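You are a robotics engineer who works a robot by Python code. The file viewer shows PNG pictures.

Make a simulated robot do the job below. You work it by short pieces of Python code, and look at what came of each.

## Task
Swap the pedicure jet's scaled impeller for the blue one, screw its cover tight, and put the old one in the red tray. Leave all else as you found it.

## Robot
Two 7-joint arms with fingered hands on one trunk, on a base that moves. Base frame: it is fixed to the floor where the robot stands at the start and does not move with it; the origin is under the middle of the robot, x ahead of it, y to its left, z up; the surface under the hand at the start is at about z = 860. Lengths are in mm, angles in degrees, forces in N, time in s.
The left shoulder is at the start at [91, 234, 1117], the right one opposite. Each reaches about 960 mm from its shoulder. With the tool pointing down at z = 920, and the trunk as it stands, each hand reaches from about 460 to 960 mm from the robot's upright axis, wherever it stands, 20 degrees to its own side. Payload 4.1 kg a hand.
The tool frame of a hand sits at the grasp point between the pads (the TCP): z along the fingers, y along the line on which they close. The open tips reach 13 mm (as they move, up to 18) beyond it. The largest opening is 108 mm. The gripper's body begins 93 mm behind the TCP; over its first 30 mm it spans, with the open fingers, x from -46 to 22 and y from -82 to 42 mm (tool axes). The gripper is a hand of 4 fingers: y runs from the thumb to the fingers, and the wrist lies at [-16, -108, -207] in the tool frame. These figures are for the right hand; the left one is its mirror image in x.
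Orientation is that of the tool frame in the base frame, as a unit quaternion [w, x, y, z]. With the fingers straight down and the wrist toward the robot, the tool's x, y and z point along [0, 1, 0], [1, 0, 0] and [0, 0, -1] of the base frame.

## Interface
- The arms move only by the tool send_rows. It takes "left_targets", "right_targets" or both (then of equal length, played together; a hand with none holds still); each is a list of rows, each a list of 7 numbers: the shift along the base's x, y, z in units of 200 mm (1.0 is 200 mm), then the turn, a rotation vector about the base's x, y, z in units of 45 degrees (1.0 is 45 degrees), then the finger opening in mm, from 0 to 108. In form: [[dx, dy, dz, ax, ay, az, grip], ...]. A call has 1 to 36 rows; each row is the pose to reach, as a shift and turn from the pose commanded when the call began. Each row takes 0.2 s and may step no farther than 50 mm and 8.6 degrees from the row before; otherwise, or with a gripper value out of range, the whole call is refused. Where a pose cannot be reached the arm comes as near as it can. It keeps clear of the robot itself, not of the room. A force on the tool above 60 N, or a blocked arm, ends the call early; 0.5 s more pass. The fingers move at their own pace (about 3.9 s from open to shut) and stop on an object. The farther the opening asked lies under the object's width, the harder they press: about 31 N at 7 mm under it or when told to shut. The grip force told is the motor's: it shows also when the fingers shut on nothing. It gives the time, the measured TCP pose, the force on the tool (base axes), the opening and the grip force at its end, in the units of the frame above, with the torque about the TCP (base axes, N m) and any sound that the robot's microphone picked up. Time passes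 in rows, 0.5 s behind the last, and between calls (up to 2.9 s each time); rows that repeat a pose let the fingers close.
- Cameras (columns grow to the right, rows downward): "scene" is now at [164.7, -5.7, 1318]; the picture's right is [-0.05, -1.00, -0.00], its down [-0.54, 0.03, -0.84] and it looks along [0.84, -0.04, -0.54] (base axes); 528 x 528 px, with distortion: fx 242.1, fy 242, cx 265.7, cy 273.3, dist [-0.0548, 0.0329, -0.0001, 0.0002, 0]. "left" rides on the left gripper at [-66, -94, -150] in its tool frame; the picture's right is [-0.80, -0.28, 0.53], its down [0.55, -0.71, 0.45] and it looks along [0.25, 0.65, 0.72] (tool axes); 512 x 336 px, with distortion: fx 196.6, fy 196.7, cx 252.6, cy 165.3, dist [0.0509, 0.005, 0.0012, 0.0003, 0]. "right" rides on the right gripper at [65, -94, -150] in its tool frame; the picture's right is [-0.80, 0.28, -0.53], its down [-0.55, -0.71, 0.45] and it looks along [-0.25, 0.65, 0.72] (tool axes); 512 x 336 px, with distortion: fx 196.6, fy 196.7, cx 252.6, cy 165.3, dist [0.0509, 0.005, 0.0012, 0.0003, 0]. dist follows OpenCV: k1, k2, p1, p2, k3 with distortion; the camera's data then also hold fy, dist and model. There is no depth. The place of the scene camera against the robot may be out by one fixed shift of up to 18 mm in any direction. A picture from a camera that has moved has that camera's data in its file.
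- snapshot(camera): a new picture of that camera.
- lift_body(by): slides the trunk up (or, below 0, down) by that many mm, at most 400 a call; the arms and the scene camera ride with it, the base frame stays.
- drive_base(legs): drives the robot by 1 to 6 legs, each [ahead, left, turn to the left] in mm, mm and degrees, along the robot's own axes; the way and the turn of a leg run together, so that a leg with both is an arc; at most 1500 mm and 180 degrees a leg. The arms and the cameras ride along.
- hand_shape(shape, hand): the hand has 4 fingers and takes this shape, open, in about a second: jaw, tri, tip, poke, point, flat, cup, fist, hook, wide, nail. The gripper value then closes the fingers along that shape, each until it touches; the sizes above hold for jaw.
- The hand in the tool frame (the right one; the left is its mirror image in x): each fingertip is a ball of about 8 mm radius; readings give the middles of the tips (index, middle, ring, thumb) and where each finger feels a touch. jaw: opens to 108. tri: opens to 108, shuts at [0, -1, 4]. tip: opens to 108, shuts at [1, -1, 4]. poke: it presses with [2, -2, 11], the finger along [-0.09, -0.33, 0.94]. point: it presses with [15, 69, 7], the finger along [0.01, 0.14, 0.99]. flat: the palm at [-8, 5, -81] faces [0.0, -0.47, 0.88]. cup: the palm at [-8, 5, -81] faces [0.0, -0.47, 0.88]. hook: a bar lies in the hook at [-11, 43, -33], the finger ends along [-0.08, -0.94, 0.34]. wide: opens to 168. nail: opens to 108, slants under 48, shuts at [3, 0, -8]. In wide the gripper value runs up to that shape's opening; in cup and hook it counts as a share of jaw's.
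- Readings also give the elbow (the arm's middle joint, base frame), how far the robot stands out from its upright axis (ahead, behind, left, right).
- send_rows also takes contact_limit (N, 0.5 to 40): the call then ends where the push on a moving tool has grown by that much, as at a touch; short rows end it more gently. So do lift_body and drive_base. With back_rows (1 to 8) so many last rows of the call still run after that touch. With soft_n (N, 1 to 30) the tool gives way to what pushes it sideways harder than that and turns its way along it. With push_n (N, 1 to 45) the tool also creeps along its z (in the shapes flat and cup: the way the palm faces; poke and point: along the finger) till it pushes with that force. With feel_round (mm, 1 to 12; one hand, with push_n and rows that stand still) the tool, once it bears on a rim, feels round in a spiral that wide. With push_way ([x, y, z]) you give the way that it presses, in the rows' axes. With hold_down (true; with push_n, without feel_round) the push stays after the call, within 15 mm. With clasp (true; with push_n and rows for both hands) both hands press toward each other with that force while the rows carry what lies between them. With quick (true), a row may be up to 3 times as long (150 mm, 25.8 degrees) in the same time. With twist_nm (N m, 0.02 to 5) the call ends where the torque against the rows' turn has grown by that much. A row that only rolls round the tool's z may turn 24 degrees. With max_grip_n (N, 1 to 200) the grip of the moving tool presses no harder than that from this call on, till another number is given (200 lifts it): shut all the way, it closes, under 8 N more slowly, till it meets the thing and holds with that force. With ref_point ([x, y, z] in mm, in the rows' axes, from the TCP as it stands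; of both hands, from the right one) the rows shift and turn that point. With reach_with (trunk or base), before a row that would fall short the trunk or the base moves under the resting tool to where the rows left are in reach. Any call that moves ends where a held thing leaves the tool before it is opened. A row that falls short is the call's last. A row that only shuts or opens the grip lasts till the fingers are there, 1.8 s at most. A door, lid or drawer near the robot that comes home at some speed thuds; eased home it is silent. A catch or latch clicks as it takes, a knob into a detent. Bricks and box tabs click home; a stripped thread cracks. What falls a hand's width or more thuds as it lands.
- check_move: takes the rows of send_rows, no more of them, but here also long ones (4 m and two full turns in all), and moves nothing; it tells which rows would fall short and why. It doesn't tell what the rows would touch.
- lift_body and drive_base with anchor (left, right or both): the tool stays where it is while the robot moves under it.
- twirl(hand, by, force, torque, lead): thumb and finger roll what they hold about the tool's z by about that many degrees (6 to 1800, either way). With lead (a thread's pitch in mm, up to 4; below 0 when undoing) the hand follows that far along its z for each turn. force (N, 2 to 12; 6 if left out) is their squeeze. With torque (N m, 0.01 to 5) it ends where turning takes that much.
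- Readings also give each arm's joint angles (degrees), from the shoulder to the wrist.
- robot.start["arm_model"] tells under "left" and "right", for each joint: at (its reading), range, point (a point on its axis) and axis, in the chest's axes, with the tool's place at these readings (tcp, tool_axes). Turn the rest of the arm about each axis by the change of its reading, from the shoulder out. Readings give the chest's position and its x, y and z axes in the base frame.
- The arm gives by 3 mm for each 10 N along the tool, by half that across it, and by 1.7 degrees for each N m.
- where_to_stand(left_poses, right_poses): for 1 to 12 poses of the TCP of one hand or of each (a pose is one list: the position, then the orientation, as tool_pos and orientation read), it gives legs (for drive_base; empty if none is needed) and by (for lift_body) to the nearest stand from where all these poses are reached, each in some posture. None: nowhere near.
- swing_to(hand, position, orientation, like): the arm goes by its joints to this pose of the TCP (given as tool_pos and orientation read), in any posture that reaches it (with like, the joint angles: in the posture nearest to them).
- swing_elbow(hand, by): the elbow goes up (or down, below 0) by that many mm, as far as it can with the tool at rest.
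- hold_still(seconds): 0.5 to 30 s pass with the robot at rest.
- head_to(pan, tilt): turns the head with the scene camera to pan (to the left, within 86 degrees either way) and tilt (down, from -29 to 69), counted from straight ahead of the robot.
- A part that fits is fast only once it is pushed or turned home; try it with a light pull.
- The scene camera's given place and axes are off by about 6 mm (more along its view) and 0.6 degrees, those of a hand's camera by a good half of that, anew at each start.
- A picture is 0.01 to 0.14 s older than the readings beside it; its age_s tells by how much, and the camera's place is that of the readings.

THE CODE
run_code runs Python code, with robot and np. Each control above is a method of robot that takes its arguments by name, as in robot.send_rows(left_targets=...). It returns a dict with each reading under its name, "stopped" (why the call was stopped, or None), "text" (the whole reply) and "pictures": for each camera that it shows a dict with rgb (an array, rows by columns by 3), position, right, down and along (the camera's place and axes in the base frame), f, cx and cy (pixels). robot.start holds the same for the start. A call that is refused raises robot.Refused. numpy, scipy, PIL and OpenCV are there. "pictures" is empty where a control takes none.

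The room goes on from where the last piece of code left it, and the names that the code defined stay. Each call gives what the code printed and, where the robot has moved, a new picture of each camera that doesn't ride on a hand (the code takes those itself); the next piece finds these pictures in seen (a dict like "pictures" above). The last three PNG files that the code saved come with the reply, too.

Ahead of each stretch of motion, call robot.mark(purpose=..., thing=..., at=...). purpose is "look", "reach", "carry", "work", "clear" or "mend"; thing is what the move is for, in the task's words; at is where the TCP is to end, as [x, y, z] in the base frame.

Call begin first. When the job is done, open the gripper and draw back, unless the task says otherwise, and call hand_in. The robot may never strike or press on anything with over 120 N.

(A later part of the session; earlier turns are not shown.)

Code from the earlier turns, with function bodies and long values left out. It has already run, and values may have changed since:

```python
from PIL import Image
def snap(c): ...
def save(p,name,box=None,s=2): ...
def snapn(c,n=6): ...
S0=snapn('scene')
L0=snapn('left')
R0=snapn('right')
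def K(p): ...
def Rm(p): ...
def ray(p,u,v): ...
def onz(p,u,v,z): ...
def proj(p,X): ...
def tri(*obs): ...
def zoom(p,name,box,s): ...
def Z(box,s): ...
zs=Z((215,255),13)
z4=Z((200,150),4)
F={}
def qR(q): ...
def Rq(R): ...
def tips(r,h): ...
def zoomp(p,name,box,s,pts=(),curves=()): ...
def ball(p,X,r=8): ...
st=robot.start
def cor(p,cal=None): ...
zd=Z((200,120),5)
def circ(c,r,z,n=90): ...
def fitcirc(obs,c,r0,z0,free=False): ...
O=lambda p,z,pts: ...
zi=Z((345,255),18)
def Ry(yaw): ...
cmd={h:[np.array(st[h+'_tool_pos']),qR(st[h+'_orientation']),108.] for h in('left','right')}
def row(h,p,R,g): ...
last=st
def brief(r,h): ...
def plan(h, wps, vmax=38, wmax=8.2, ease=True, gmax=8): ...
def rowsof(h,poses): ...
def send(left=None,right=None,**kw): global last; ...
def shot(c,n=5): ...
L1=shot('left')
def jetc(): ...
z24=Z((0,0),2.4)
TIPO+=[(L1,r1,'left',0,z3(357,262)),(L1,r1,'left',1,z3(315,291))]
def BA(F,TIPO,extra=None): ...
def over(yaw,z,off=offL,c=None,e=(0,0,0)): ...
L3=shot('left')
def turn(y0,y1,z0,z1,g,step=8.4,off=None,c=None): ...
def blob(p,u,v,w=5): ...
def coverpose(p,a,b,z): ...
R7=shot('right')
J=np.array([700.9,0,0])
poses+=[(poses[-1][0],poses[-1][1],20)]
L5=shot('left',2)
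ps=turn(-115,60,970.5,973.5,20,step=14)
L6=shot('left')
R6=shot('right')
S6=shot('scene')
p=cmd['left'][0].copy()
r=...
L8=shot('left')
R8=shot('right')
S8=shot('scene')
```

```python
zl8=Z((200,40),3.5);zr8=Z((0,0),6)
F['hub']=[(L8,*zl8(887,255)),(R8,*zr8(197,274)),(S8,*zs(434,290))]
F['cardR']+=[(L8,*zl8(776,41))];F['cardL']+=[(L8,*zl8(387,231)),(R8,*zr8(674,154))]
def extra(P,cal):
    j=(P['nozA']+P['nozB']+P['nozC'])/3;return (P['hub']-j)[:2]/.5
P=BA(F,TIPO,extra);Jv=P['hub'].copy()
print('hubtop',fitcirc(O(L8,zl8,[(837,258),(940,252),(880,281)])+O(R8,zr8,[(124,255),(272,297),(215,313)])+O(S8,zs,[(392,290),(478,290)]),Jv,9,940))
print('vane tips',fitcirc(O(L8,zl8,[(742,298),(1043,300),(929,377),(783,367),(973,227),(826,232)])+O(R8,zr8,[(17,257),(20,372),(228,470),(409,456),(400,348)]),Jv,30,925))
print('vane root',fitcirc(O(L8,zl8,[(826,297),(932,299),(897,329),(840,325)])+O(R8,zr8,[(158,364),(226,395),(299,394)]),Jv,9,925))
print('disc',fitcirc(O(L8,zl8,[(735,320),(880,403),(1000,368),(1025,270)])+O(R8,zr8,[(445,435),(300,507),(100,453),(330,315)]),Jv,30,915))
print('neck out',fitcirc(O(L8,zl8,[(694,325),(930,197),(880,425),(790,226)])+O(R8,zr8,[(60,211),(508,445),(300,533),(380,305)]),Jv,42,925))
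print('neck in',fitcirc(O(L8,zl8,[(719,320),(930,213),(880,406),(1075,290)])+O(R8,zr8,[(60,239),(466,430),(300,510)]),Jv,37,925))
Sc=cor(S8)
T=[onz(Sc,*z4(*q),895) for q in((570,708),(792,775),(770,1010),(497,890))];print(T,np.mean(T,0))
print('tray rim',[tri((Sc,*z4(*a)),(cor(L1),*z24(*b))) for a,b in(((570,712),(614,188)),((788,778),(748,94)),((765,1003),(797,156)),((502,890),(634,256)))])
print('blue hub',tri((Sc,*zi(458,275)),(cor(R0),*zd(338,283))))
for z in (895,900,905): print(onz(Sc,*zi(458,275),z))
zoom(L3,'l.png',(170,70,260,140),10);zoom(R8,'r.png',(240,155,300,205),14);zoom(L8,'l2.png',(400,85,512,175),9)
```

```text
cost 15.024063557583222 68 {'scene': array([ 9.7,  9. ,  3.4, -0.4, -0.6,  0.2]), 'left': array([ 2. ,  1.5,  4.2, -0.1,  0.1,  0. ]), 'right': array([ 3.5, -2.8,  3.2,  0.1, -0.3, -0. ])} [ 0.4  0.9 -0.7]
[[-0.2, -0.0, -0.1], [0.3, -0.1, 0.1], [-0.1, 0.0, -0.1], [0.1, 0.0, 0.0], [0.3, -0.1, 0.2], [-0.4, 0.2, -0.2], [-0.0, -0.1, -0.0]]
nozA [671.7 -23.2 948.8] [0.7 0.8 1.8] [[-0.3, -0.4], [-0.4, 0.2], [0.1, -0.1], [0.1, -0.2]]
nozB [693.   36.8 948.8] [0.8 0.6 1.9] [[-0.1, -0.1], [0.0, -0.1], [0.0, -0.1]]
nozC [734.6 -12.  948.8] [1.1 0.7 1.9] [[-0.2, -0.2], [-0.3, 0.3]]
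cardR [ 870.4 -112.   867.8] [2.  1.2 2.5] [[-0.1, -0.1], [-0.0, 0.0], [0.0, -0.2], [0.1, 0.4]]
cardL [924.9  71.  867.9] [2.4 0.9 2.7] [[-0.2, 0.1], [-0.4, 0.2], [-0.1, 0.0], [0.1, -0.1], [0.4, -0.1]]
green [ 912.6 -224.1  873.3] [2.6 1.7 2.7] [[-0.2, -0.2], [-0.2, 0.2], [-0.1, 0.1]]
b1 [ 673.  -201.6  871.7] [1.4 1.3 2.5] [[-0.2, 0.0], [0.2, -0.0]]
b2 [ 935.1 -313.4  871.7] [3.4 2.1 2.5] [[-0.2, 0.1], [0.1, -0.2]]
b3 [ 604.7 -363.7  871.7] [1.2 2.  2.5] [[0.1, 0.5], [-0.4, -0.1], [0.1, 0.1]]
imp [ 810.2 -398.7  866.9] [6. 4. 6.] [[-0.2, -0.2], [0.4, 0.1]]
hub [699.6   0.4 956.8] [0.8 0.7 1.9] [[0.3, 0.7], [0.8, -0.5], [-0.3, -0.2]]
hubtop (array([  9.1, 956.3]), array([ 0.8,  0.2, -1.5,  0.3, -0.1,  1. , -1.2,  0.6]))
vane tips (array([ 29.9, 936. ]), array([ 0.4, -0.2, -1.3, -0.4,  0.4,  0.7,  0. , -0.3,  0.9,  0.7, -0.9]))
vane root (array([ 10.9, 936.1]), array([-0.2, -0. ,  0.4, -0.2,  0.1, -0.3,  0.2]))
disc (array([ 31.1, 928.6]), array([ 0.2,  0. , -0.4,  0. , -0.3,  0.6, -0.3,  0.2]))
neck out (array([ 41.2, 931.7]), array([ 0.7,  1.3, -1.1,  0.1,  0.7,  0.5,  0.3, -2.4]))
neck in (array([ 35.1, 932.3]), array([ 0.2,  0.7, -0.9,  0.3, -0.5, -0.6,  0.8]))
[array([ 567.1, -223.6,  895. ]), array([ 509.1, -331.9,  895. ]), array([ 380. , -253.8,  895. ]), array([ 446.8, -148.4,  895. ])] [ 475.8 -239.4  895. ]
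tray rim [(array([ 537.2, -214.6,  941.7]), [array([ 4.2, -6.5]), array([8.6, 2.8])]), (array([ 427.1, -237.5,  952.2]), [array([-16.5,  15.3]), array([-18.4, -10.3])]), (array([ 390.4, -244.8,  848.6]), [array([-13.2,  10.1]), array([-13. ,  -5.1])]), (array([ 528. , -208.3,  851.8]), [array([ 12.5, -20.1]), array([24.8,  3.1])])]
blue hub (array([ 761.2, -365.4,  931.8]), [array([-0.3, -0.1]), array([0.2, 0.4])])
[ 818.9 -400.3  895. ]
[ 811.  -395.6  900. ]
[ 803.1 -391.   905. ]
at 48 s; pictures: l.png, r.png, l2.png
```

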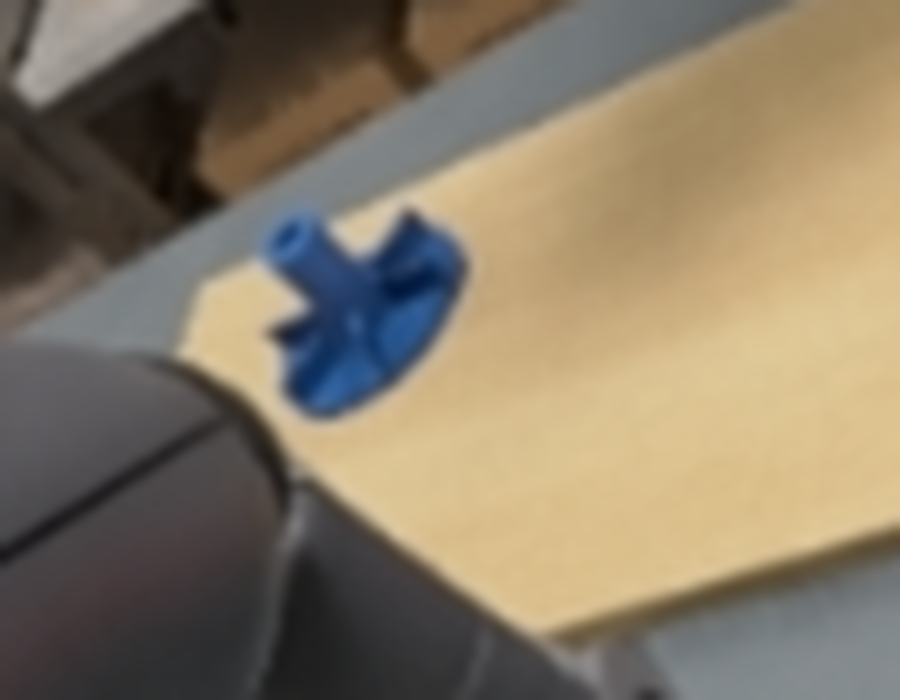

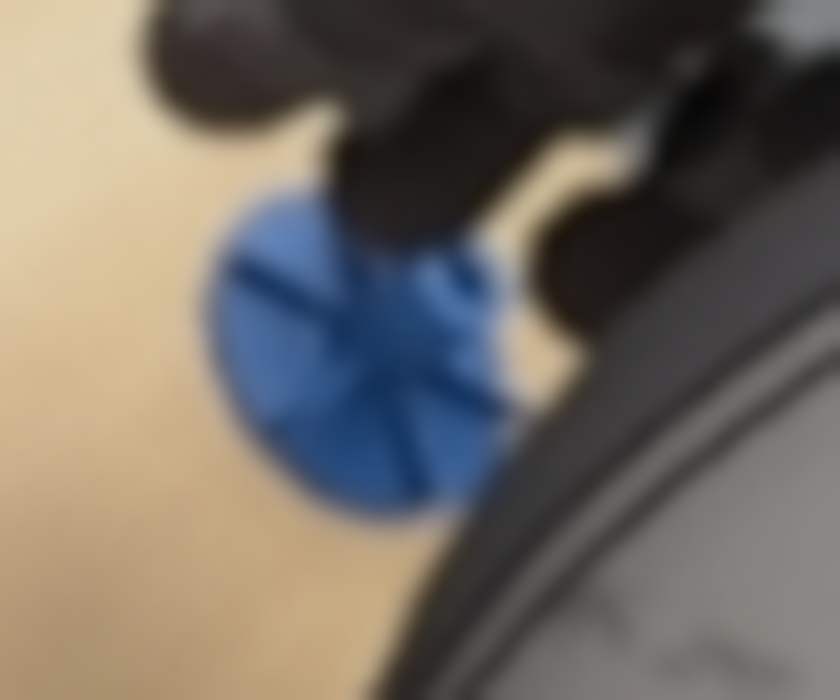

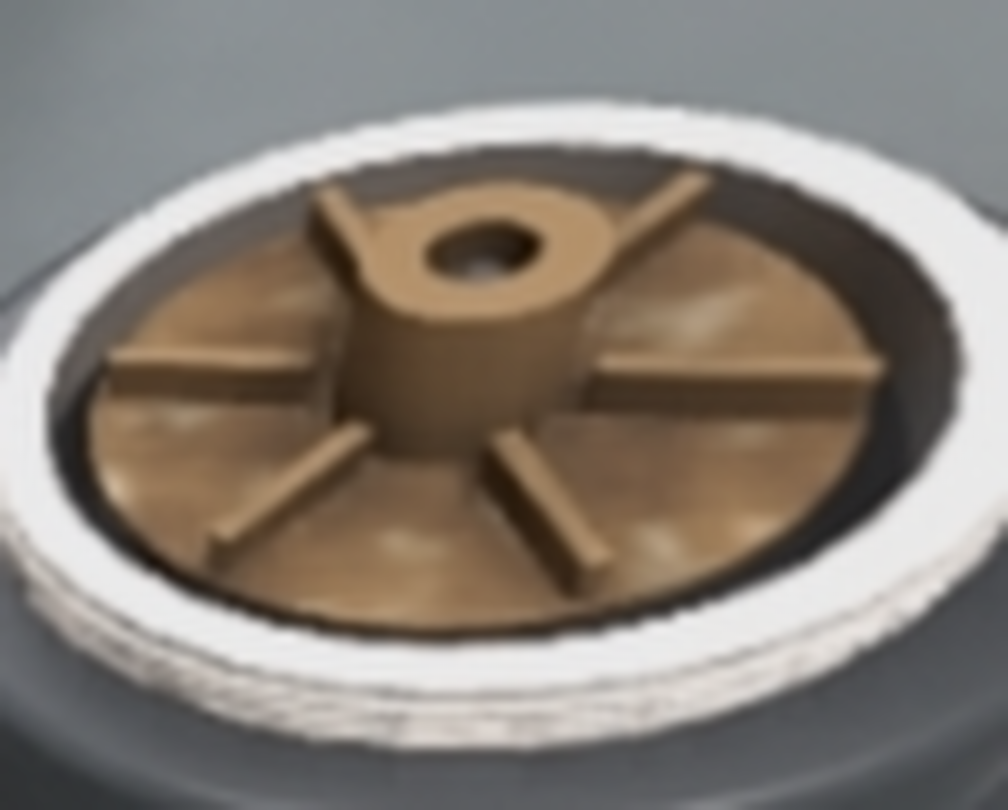

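```python
zL3=Z((170,70),10);zR=Z((240,155),14)
B,_=tri((cor(S0),*zi(458,275)),(cor(L3),*zL3(291,240)),(cor(R8),*zR(464,276)));print(B,_)
offR=np.array([-1.,0.,0]);YR=25
robot.mark(purpose='reach',thing='scaled impeller',at=[700,0,953])
robot.hand_shape(shape='tri',hand='right')
ps=plan('right',[([688,-40,1015],Ry(YR),50),(over(YR,982,offR,Jv),Ry(YR),42)],vmax=34)
ck=robot.check_move(right_targets=rowsof('right',ps+[(over(YR,952,offR,Jv),Ry(YR),40)]));print(ck['text'])
if 'every row is in reach' in ck['text']:
    r=send(right=ps);print(r['right_fingertips'],r['right_joint angles'],cmd['right'][0])
    r9=r;L9=shot('left');R9=shot('right');S9=shot('scene')
    def impc(c,dz=0): return [circ(c,9,956.5+dz),circ(c,31,928.6+dz),circ(c,41.2,932)]
    tr=tips(r,'right')
    zoomp(cor(L9),'l.png',(300,0,512,220),4,tr,impc(Jv));zoomp(cor(R9),'r.png',(0,0,512,336),2.4,tr,impc(Jv));zoomp(cor(S9),'s.png',(200,220,300,330),8,tr,impc(Jv))
```

```text
[ 797.1 -386.9  907.4] [array([-0.2,  0.3]), array([-0.1, -0.2]), array([ 0.3, -0.1])]
every row is in reach
right fingertips at the last pose, as now bent (base frame): [[750.0, 37.0, 949.0], [759.0, 19.0, 949.0], [703.0, -26.0, 1008.0], [646.0, -30.0, 951.0]]
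t 51.2 stop None | right [701.5, 1.5, 980.7] rot [ 0.   0.  24.7] F [-0.5, -0.2, 0.2] T [-0.01, 0.02, 0.01] gap 39.5 ff 0.2
    left_touch: [[-7.0, 18.2, 3.9], [9.2, 21.8, 3.5], -, [3.1, -20.4, 3.1]]
    right joints allow a turn about the tool's z of: [120.0, -10.0]
[[8.8, 27.7, 4.1], [-9.0, 27.2, 4.5], [-26.8, -8.5, -60.0], [-2.4, -28.4, 2.5]] [78.0, 35.1, -46.3, 81.3, -119.2, 80.2, -149.6] [699.2   1.3 982. ]
at 51 s; pictures: scene, l.png, r.png, s.png
```

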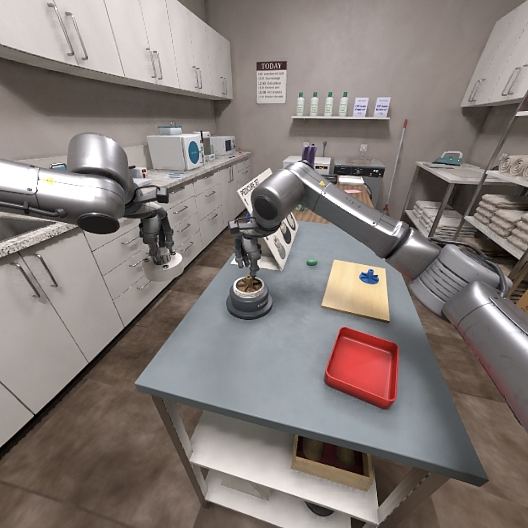

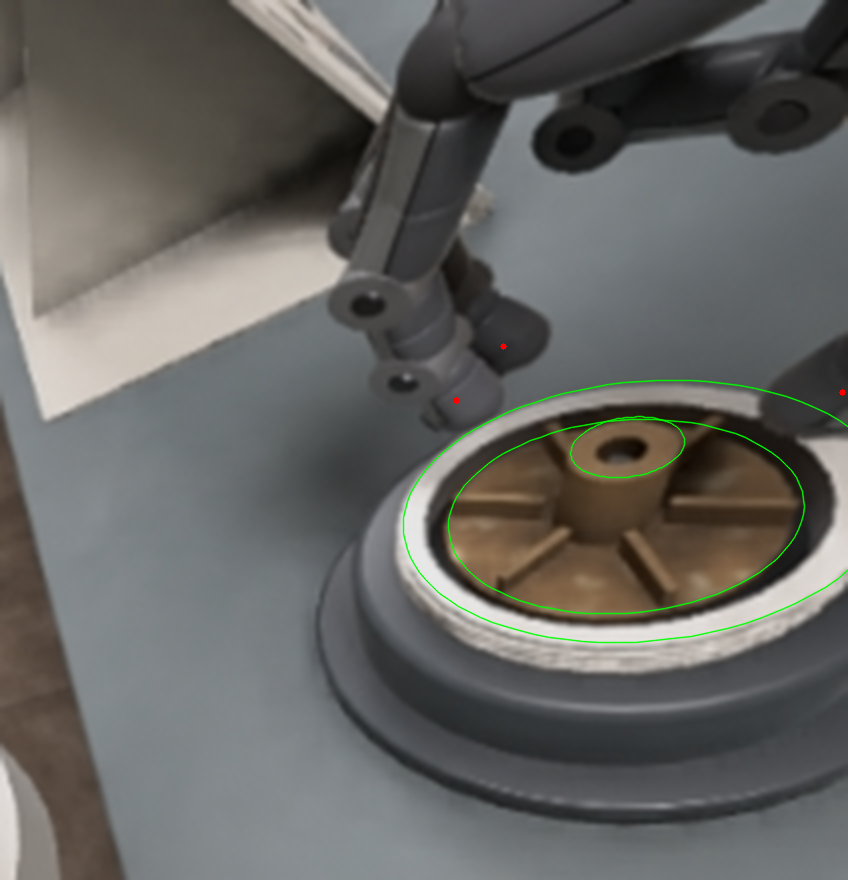

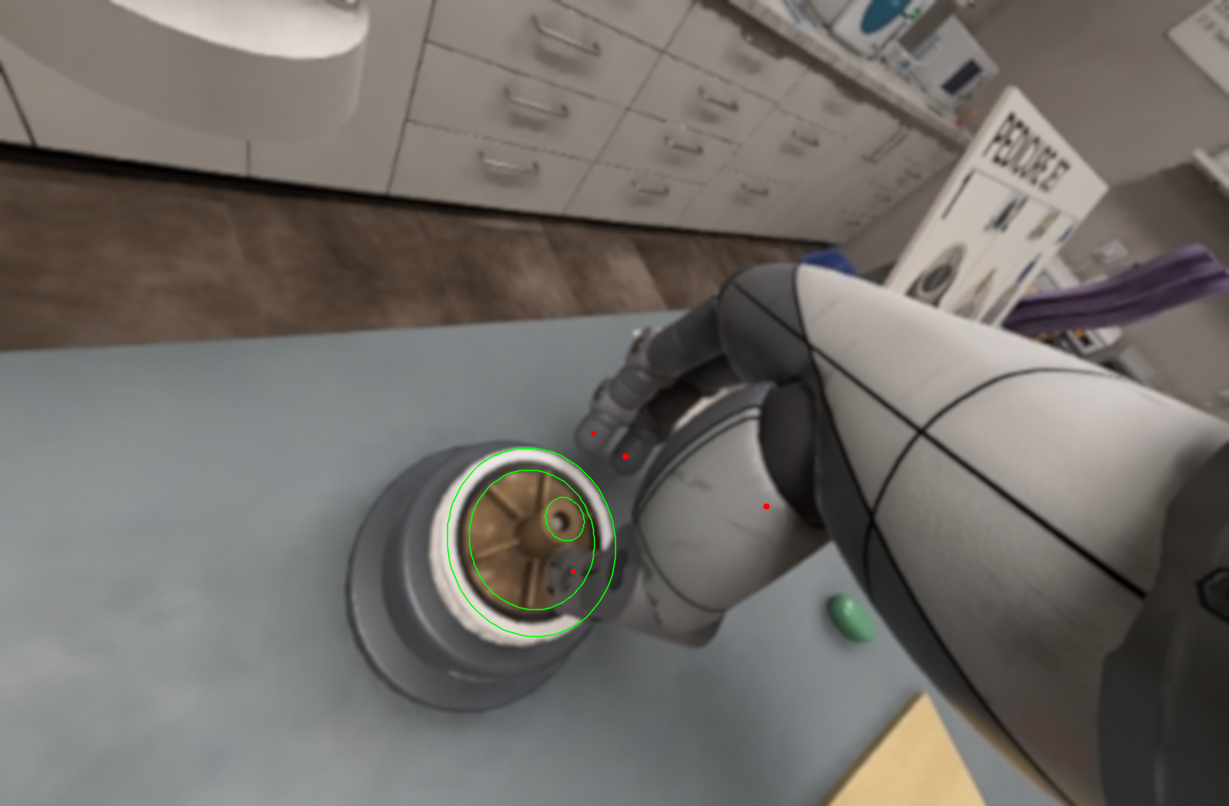

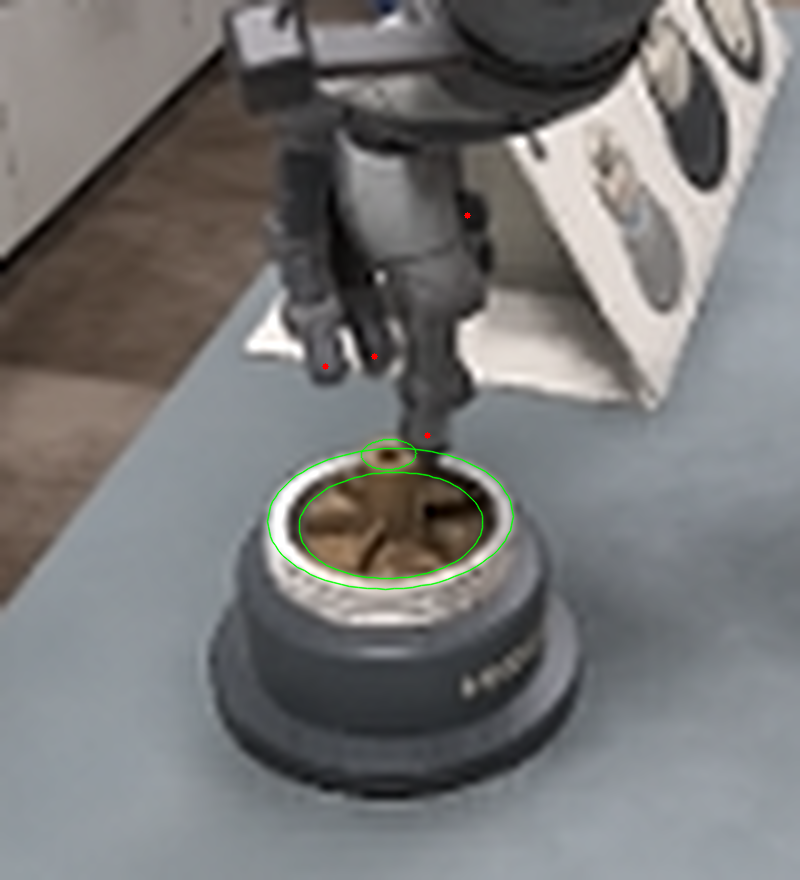

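```python
def tocam(h):
    s=1 if h=='right' else -1
    # camera in tool frame, from the start pictures' axes and the stated mount place
    p0=R0 if h=='right' else L0;Rt=qR(st[h+'_orientation']).inv()
    q=dict(p0);q['position']=np.array([65.5*s,-94,-150.])
    for k in('right','down','along'): q[k]=Rt.apply(p0[k])
    return cor(q)
def intool(p):
    q=tocam(p['cam']);q['rgb']=p['rgb'];return q
u=z24(560,521)
for z in(23,24.5,26,27.5): print(onz(intool(R9),*u,z))
print(R9['position'],np.array(r9['right_tool_pos'])+qR(r9['right_orientation']).apply([65.5,-94,-150]))
print(L9['position'],L8['position'])
zoom(R9,'r.png',(170,170,280,280),9)
```

```text
[ 0.7 -3.  23. ]
[ 0.2 -2.2 24.5]
[-0.4 -1.5 26. ]
[-0.9 -0.8 27.5]
[ 587.5   21.5 1129.4] [ 588.7   21.6 1130.7]
[ 583.2  136.7 1189.6] [ 584.2  135.1 1190.9]
at 51 s; pictures: r.png
```

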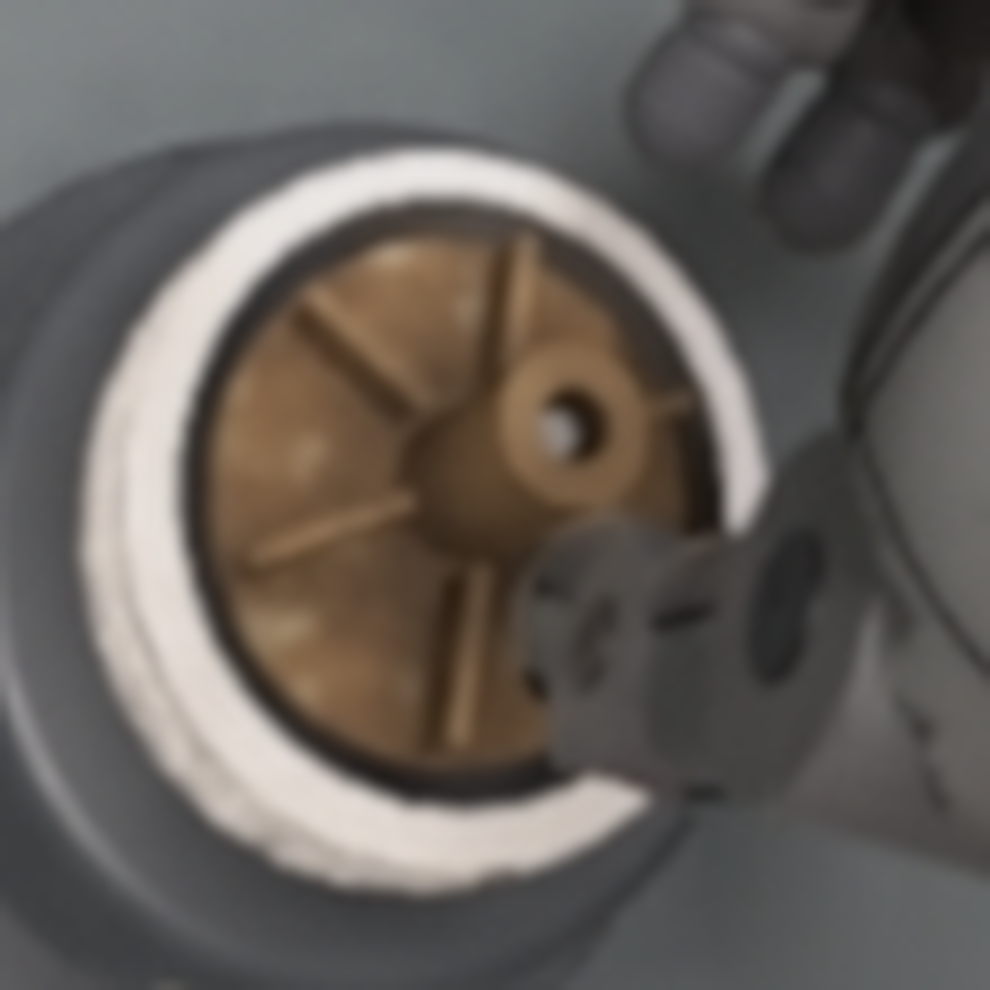

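```python
robot.mark(purpose='reach',thing='scaled impeller',at=[698,0,953])
p=cmd['right'][0]+Ry(YR).apply([0,-2.2,29.2])
r=send(right=plan('right',[(p,Ry(YR),32)],vmax=14)+[(p,Ry(YR),0)]*2,max_grip_n=16)
print(r['right_fingertips'],cmd['right'][0])
r10=r;L10=shot('left');R10=shot('right');S10=shot('scene');cmdOld=cmd['right'][0].copy()
zoom(L10,'l.png',(370,50,512,190),6);zoom(R10,'r.png',(170,170,280,290),8);zoom(S10,'s.png',(215,245,285,325),11)
```

```text
t 55.1 stop None | right [696.7, 1.4, 951.9] rot [-0.1  0.1 24.9] F [1.0, 1.7, -1.5] T [0.01, -0.04, -0.04] gap 9.6 ff 10.8
    left_mean force: [0.1, -0.05, -0.85]
    left_touch: [[-6.9, 18.4, 3.7], [7.3, 20.6, 3.5], -, [3.6, -20.6, 2.7]]
    right_mean force: [0.25, 0.86, -0.26]
    right_touch: [[4.3, 5.7, 4.5], [-6.7, 9.0, 3.8], -, [0.5, -7.3, 3.4]]
    right joints allow a turn about the tool's z of: [130.0, -20.0]
[[9.5, 9.3, 3.9], [-10.0, 13.2, 4.1], [-27.6, -4.8, -70.8], [-0.1, -13.4, 3.0]] [697.2   0.4 952.8]
at 55 s; pictures: scene, l.png, r.png, s.png
```

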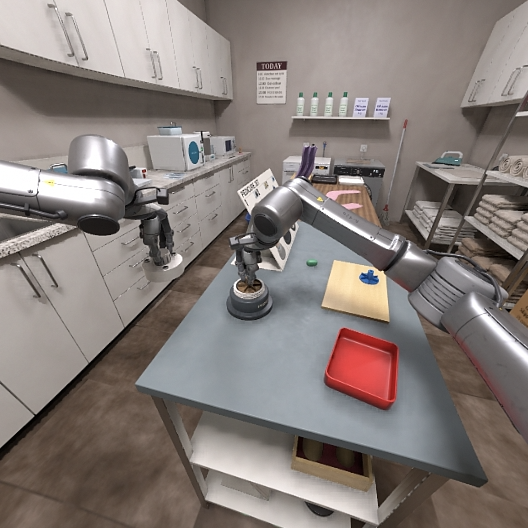

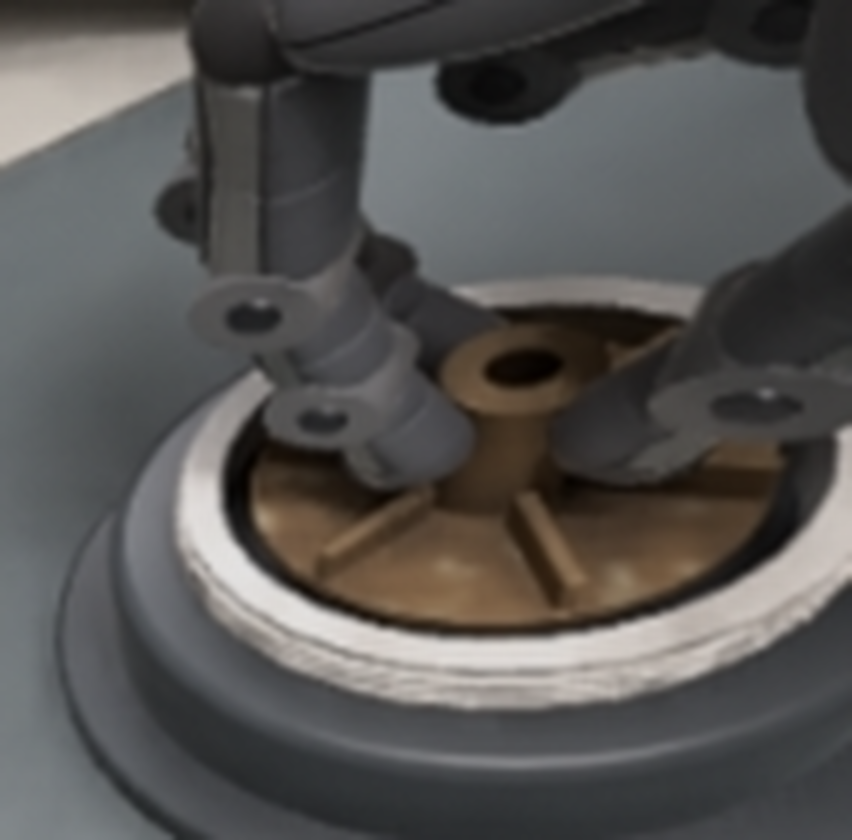

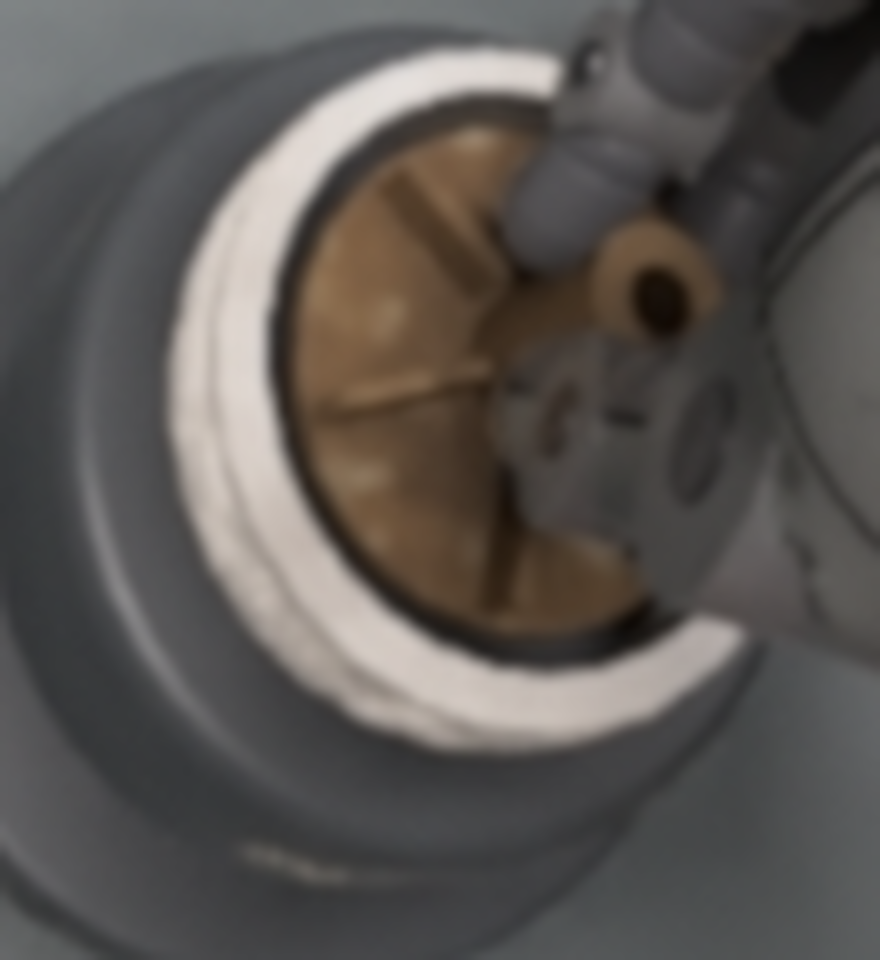

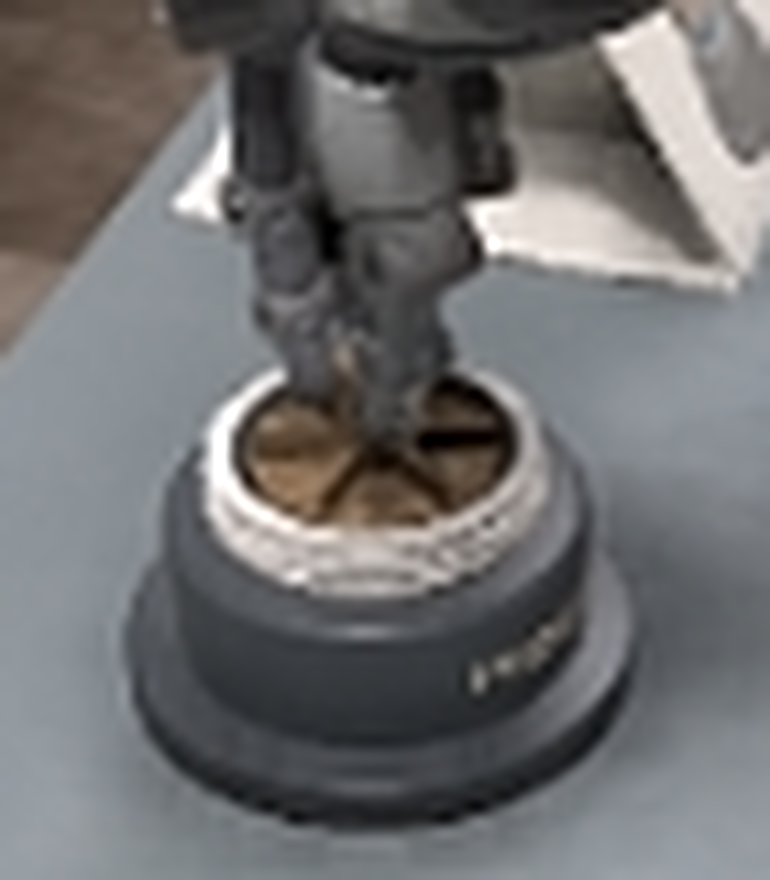

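```python
robot.mark(purpose='work',thing='scaled impeller',at=[697,0,1003])
p=cmd['right'][0].copy()
r=send(right=[(p+[0,0,dz],Ry(YR),0) for dz in(1.5,4,7,11,16,21,26,31,36,41,46,50)],contact_limit=18)
print(r['right_fingertips'],cmd['right'][0])
r11=r;L11=shot('left');R11=shot('right');S11=shot('scene')
zoom(L11,'l.png',(370,10,512,190),5);zoom(R11,'r.png',(170,160,280,290),8);zoom(S11,'s.png',(215,235,285,325),11)
```

```text
t 58.0 stop None | right [697.1, 1.4, 1002.7] rot [-0.1  0.1 24.7] F [-0.5, 0.2, -0.1] T [0.0, 0.03, 0.01] gap 8.0 ff 11.2
    left_touch: [[-6.3, 18.2, 4.7], [8.7, 20.4, 4.3], -, [3.7, -19.8, 3.3]]
    right_touch: [[5.0, 5.4, 4.1], [-6.6, 8.4, 4.2], -, [0.0, -7.1, 3.2]]
    right joints allow a turn about the tool's z of: [120.0, -10.0]
[[9.5, 9.3, 3.9], [-9.2, 12.4, 4.2], [-27.6, -4.8, -70.8], [-0.1, -13.4, 3.0]] [ 697.2    0.4 1002.8]
at 58 s; pictures: scene, l.png, r.png, s.png
```

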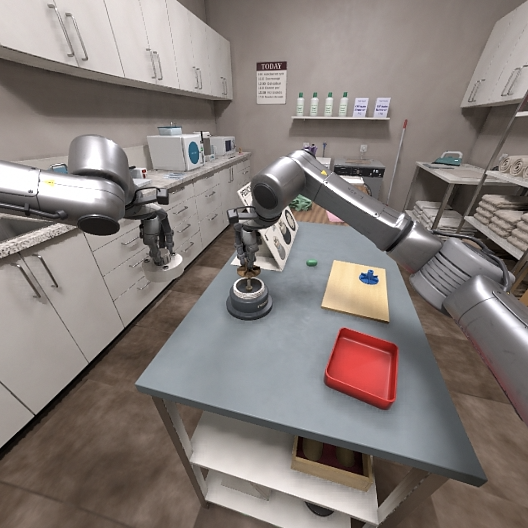

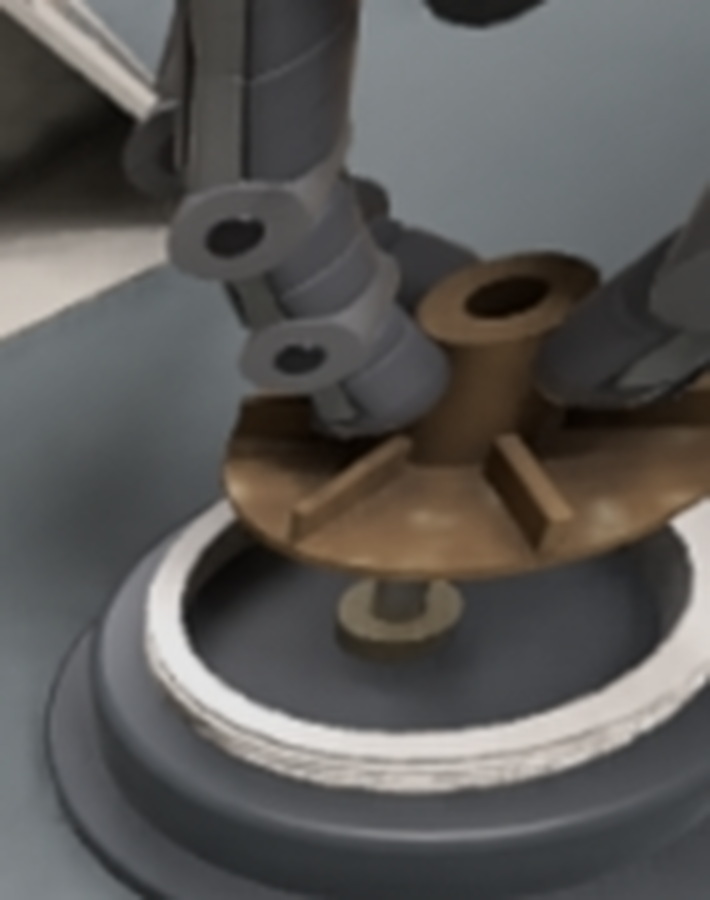

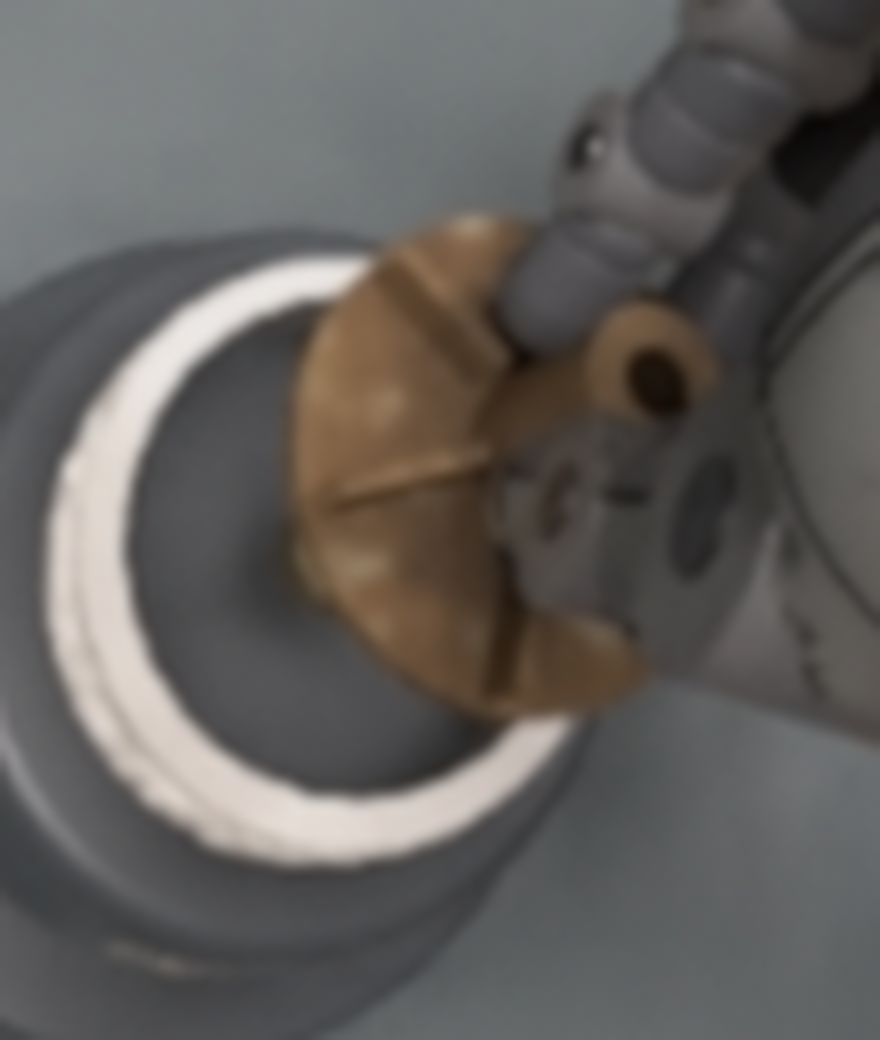

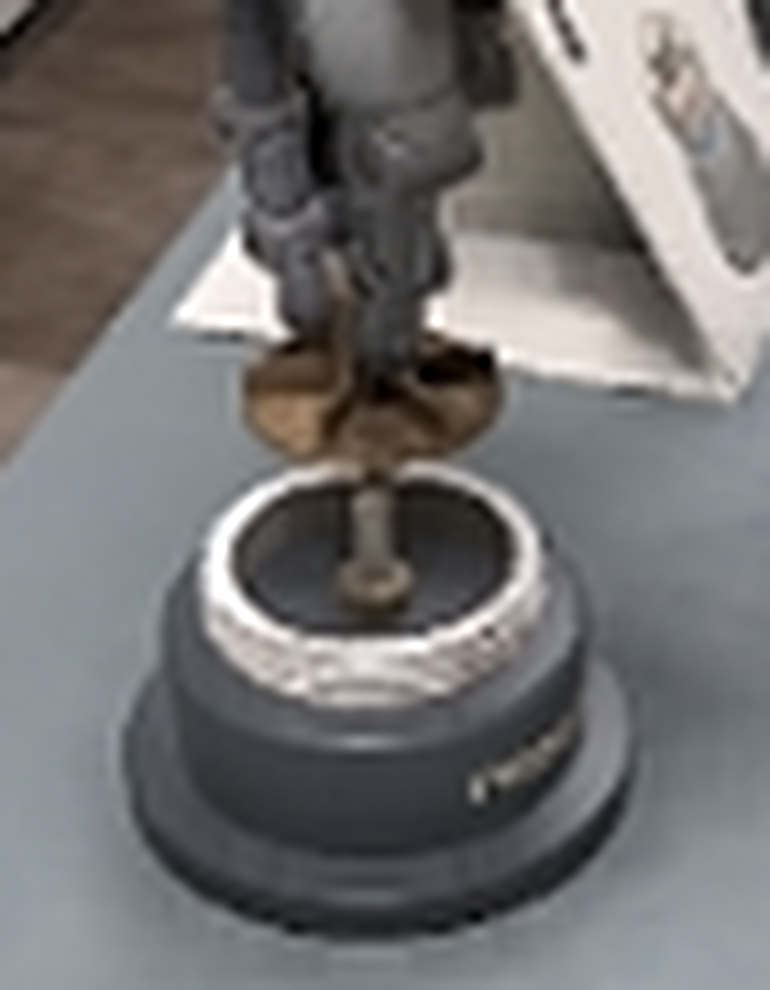

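```python
print('washer',tri((cor(L11),*Z((370,10),5)(400,608)),(cor(S11),*Z((215,235),11)(375,578))))
print('tray',[onz(cor(L1),*z24(*b),895) for b in((614,188),(748,94),(797,156),(634,256))])
robot.mark(purpose='carry',thing='scaled impeller',at=[478,-240,899])
ps=plan('right',[([492,-226,975],Ry(0),0),([478,-240,950],Ry(0),0),([478,-240,910],Ry(0),0)],vmax=34)
ck=robot.check_move(right_targets=rowsof('right',ps+[([478,-240,893],Ry(0),0)]));print(ck['text'])
if 'every row is in reach' in ck['text']:
    r=send(right=ps)
    if not r['stopped']:
        r=send(right=[([478,-240,z],Ry(0),0) for z in(906,903,900.5,898,895.5,893,890.5)],contact_limit=3)
    print(r['right_fingertips'],r['right_joint angles'])
L12=shot('left');R12=shot('right');S12=shot('scene')
zoom(L12,'l.png',(370,50,512,190),6);zoom(R12,'r.png',(0,0,512,336),2.4);zoom(S12,'s.png',(215,255,285,325),11)
```

```text
washer (array([699.9,   0.3, 923. ]), [array([ 0.2, -0.4]), array([-0.1,  0.1])])
tray [array([ 507.6, -324.2,  895. ]), array([ 385.2, -252.8,  895. ]), array([ 440.3, -153.4,  895. ]), array([ 562.8, -225.9,  895. ])]
every row is in reach
right fingertips at the last pose, as now bent (base frame): [[486.0, -229.0, 890.0], [491.0, -248.0, 890.0], [473.0, -266.0, 965.0], [465.0, -239.0, 891.0]]
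t 61.9 stop None | right [478.2, -237.6, 913.5] rot [0.2 0.1 0.2] F [0.3, 0.4, 0.0] T [0.0, 0.0, 0.02] gap 8.8 ff 11.0
    left_touch: [[-6.8, 17.8, 3.7], [8.8, 21.0, 3.4], -, [2.6, -19.3, 3.2]]
    right_touch: [[5.0, 6.6, 4.1], [-5.1, 9.3, 3.9], -, [0.5, -6.8, 3.6]]
    right joints allow a turn about the tool's z of: [310.0, -40.0]
t 64.1 stop stopped in row 7 (right hand): the force on the tool changed by as much as was asked; the commanded pose now lies on the row's line, as far along as the tool got | right [479.7, -239.2, 893.1] rot [0.2 0.  0.2] F [-0.7, 0.0, 0.2] T [0.0, 0.0, -0.02] gap 9.8 ff 13.6
    left_touch: [[-7.2, 17.7, 4.5], [9.2, 20.5, 4.7], -, [3.2, -19.8, 2.1]]
    right_touch: [[4.6, 4.6, 4.0], [-6.9, 9.7, 3.6], -, [0.2, -7.8, 3.0]]
    right joints allow a turn about the tool's z of: [310.0, -40.0]
    stopped in row 7 (right hand): the force on the tool changed by as much as was asked; the commanded pose now lies on the row's line, as far along as the tool got
[[10.0, 8.0, 3.7], [-9.2, 12.4, 4.2], [-27.6, -4.8, -70.8], [-0.1, -13.4, 3.0]] [47.1, 73.8, -34.8, 135.3, -121.6, 86.9, -113.8]
at 64 s; pictures: scene, l.png, r.png, s.png
```

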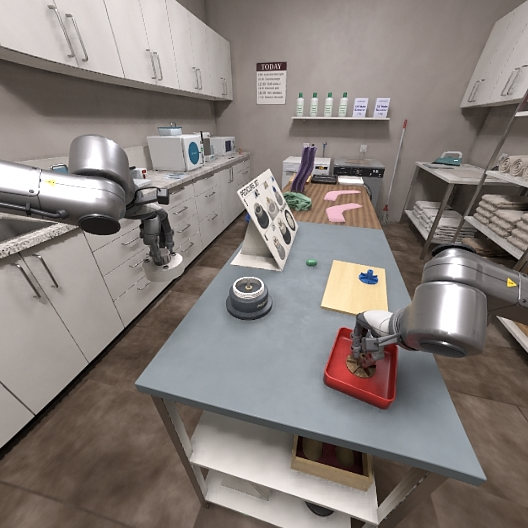

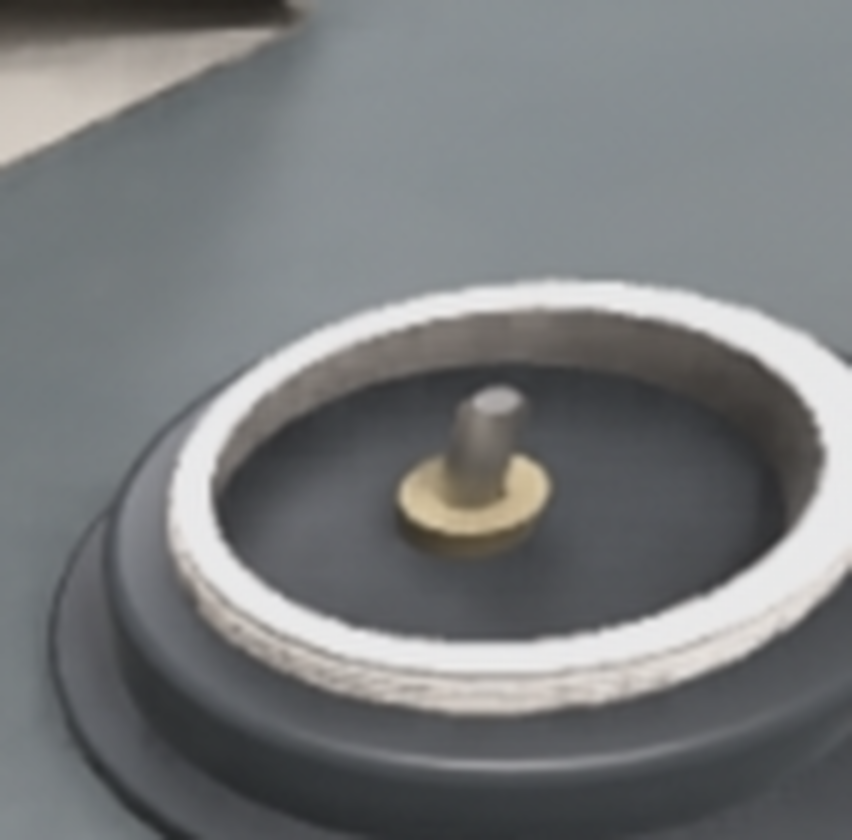

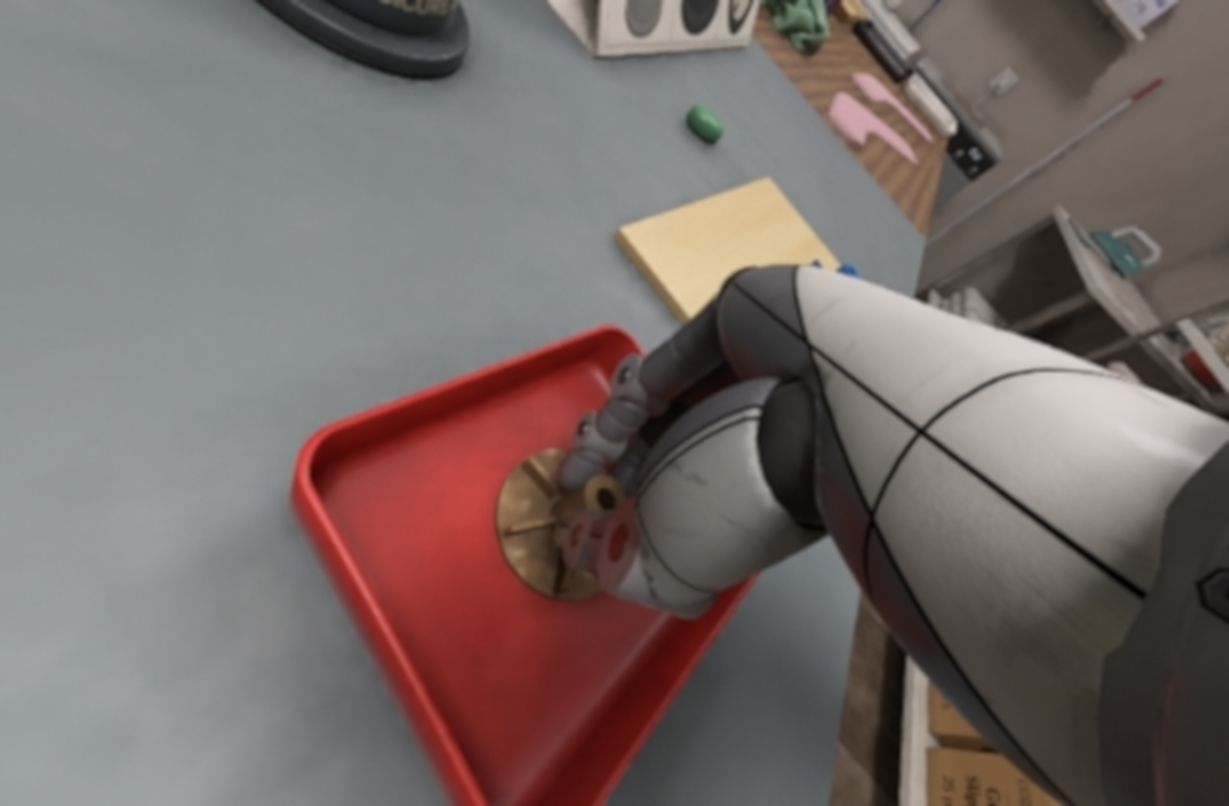

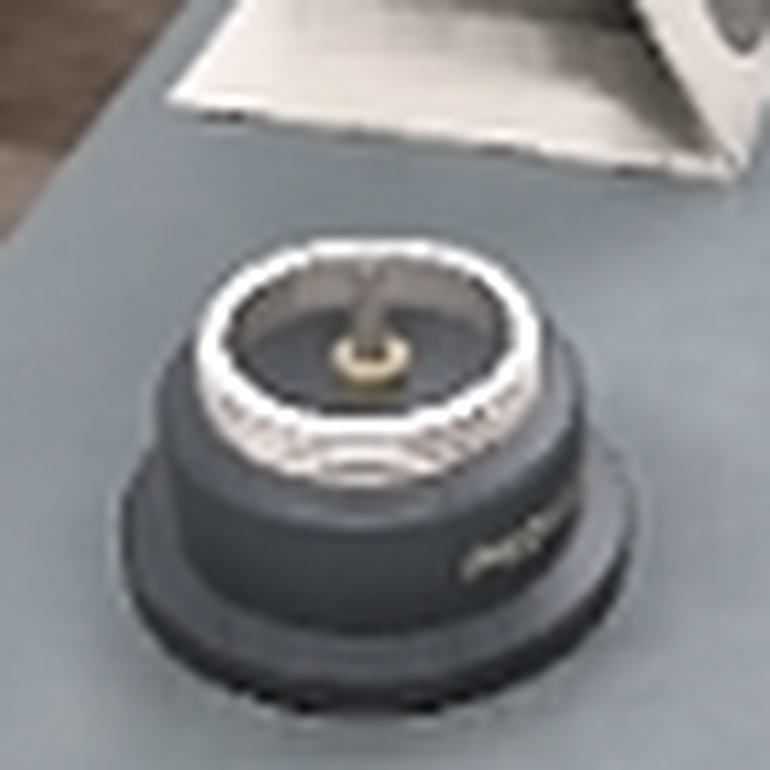

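```python
cmd['right']=[np.array([478,-240,893.]),Ry(0),0]
robot.mark(purpose='clear',thing='scaled impeller',at=[478,-240,893])
r=send(right=[(cmd['right'][0],Ry(0),32)])
offR=np.array([-1.6,.8,0])
robot.mark(purpose='reach',thing='blue impeller',at=[796,-385,902])
ps=plan('right',[([480,-241,955],Ry(0),38),([775,-376,960],Ry(0),42),(over(0,931,offR,B),Ry(0),42)],vmax=36)
ck=robot.check_move(right_targets=rowsof('right',ps+[(over(0,900,offR,B),Ry(0),0)]));print(ck['text'])
if 'every row is in reach' in ck['text']:
    r=send(right=ps);print(r['right_fingertips'],r['right_joint angles'],cmd['right'][0])
r13=r;R13=shot('right');S13=shot('scene')
zoom(R13,'r.png',(170,170,280,280),9);zoom(R13,'r2.png',(0,0,512,336),2.4);zoom(S13,'s.png',(310,220,420,420),5)
```

```text
t 65.8 stop None | right [479.7, -239.2, 893.1] rot [0.2 0.1 0.2] F [0.0, -0.4, 0.5] T [0.0, -0.03, 0.0] gap 34.7 ff 0.1
    left_mean force: [-0.07, -0.03, -0.72]
    left_touch: [[-7.3, 17.9, 3.9], [9.1, 21.0, 3.9], -, [2.8, -19.8, 3.0]]
    right_mean force: [-0.02, -0.18, 0.13]
    right joints allow a turn about the tool's z of: [310.0, -40.0]
every row is in reach
right fingertips at the last pose, as now bent (base frame): [[819.0, -376.0, 895.0], [820.0, -395.0, 895.0], [789.0, -412.0, 959.0], [772.0, -387.0, 896.0]]
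t 68.9 stop None | right [795.1, -385.5, 931.1] rot [0.3 0.2 0.2] F [0.3, -0.2, -0.1] T [0.01, -0.01, 0.0] gap 43.2 ff 0.0
    left_touch: [[-6.2, 18.5, 4.5], [9.2, 21.1, 4.0], -, [2.3, -20.1, 1.3]]
    right joints allow a turn about the tool's z of: [100.0, 0.0]
[[9.4, 28.4, 4.1], [-9.9, 28.0, 3.9], [-27.5, -6.8, -59.9], [-1.8, -29.3, 2.6]] [63.6, 58.0, -37.7, 60.9, -113.9, 68.7, -169.6] [ 796.3 -385.3  931. ]
at 69 s; pictures: scene, r.png, r2.png, s.png
```

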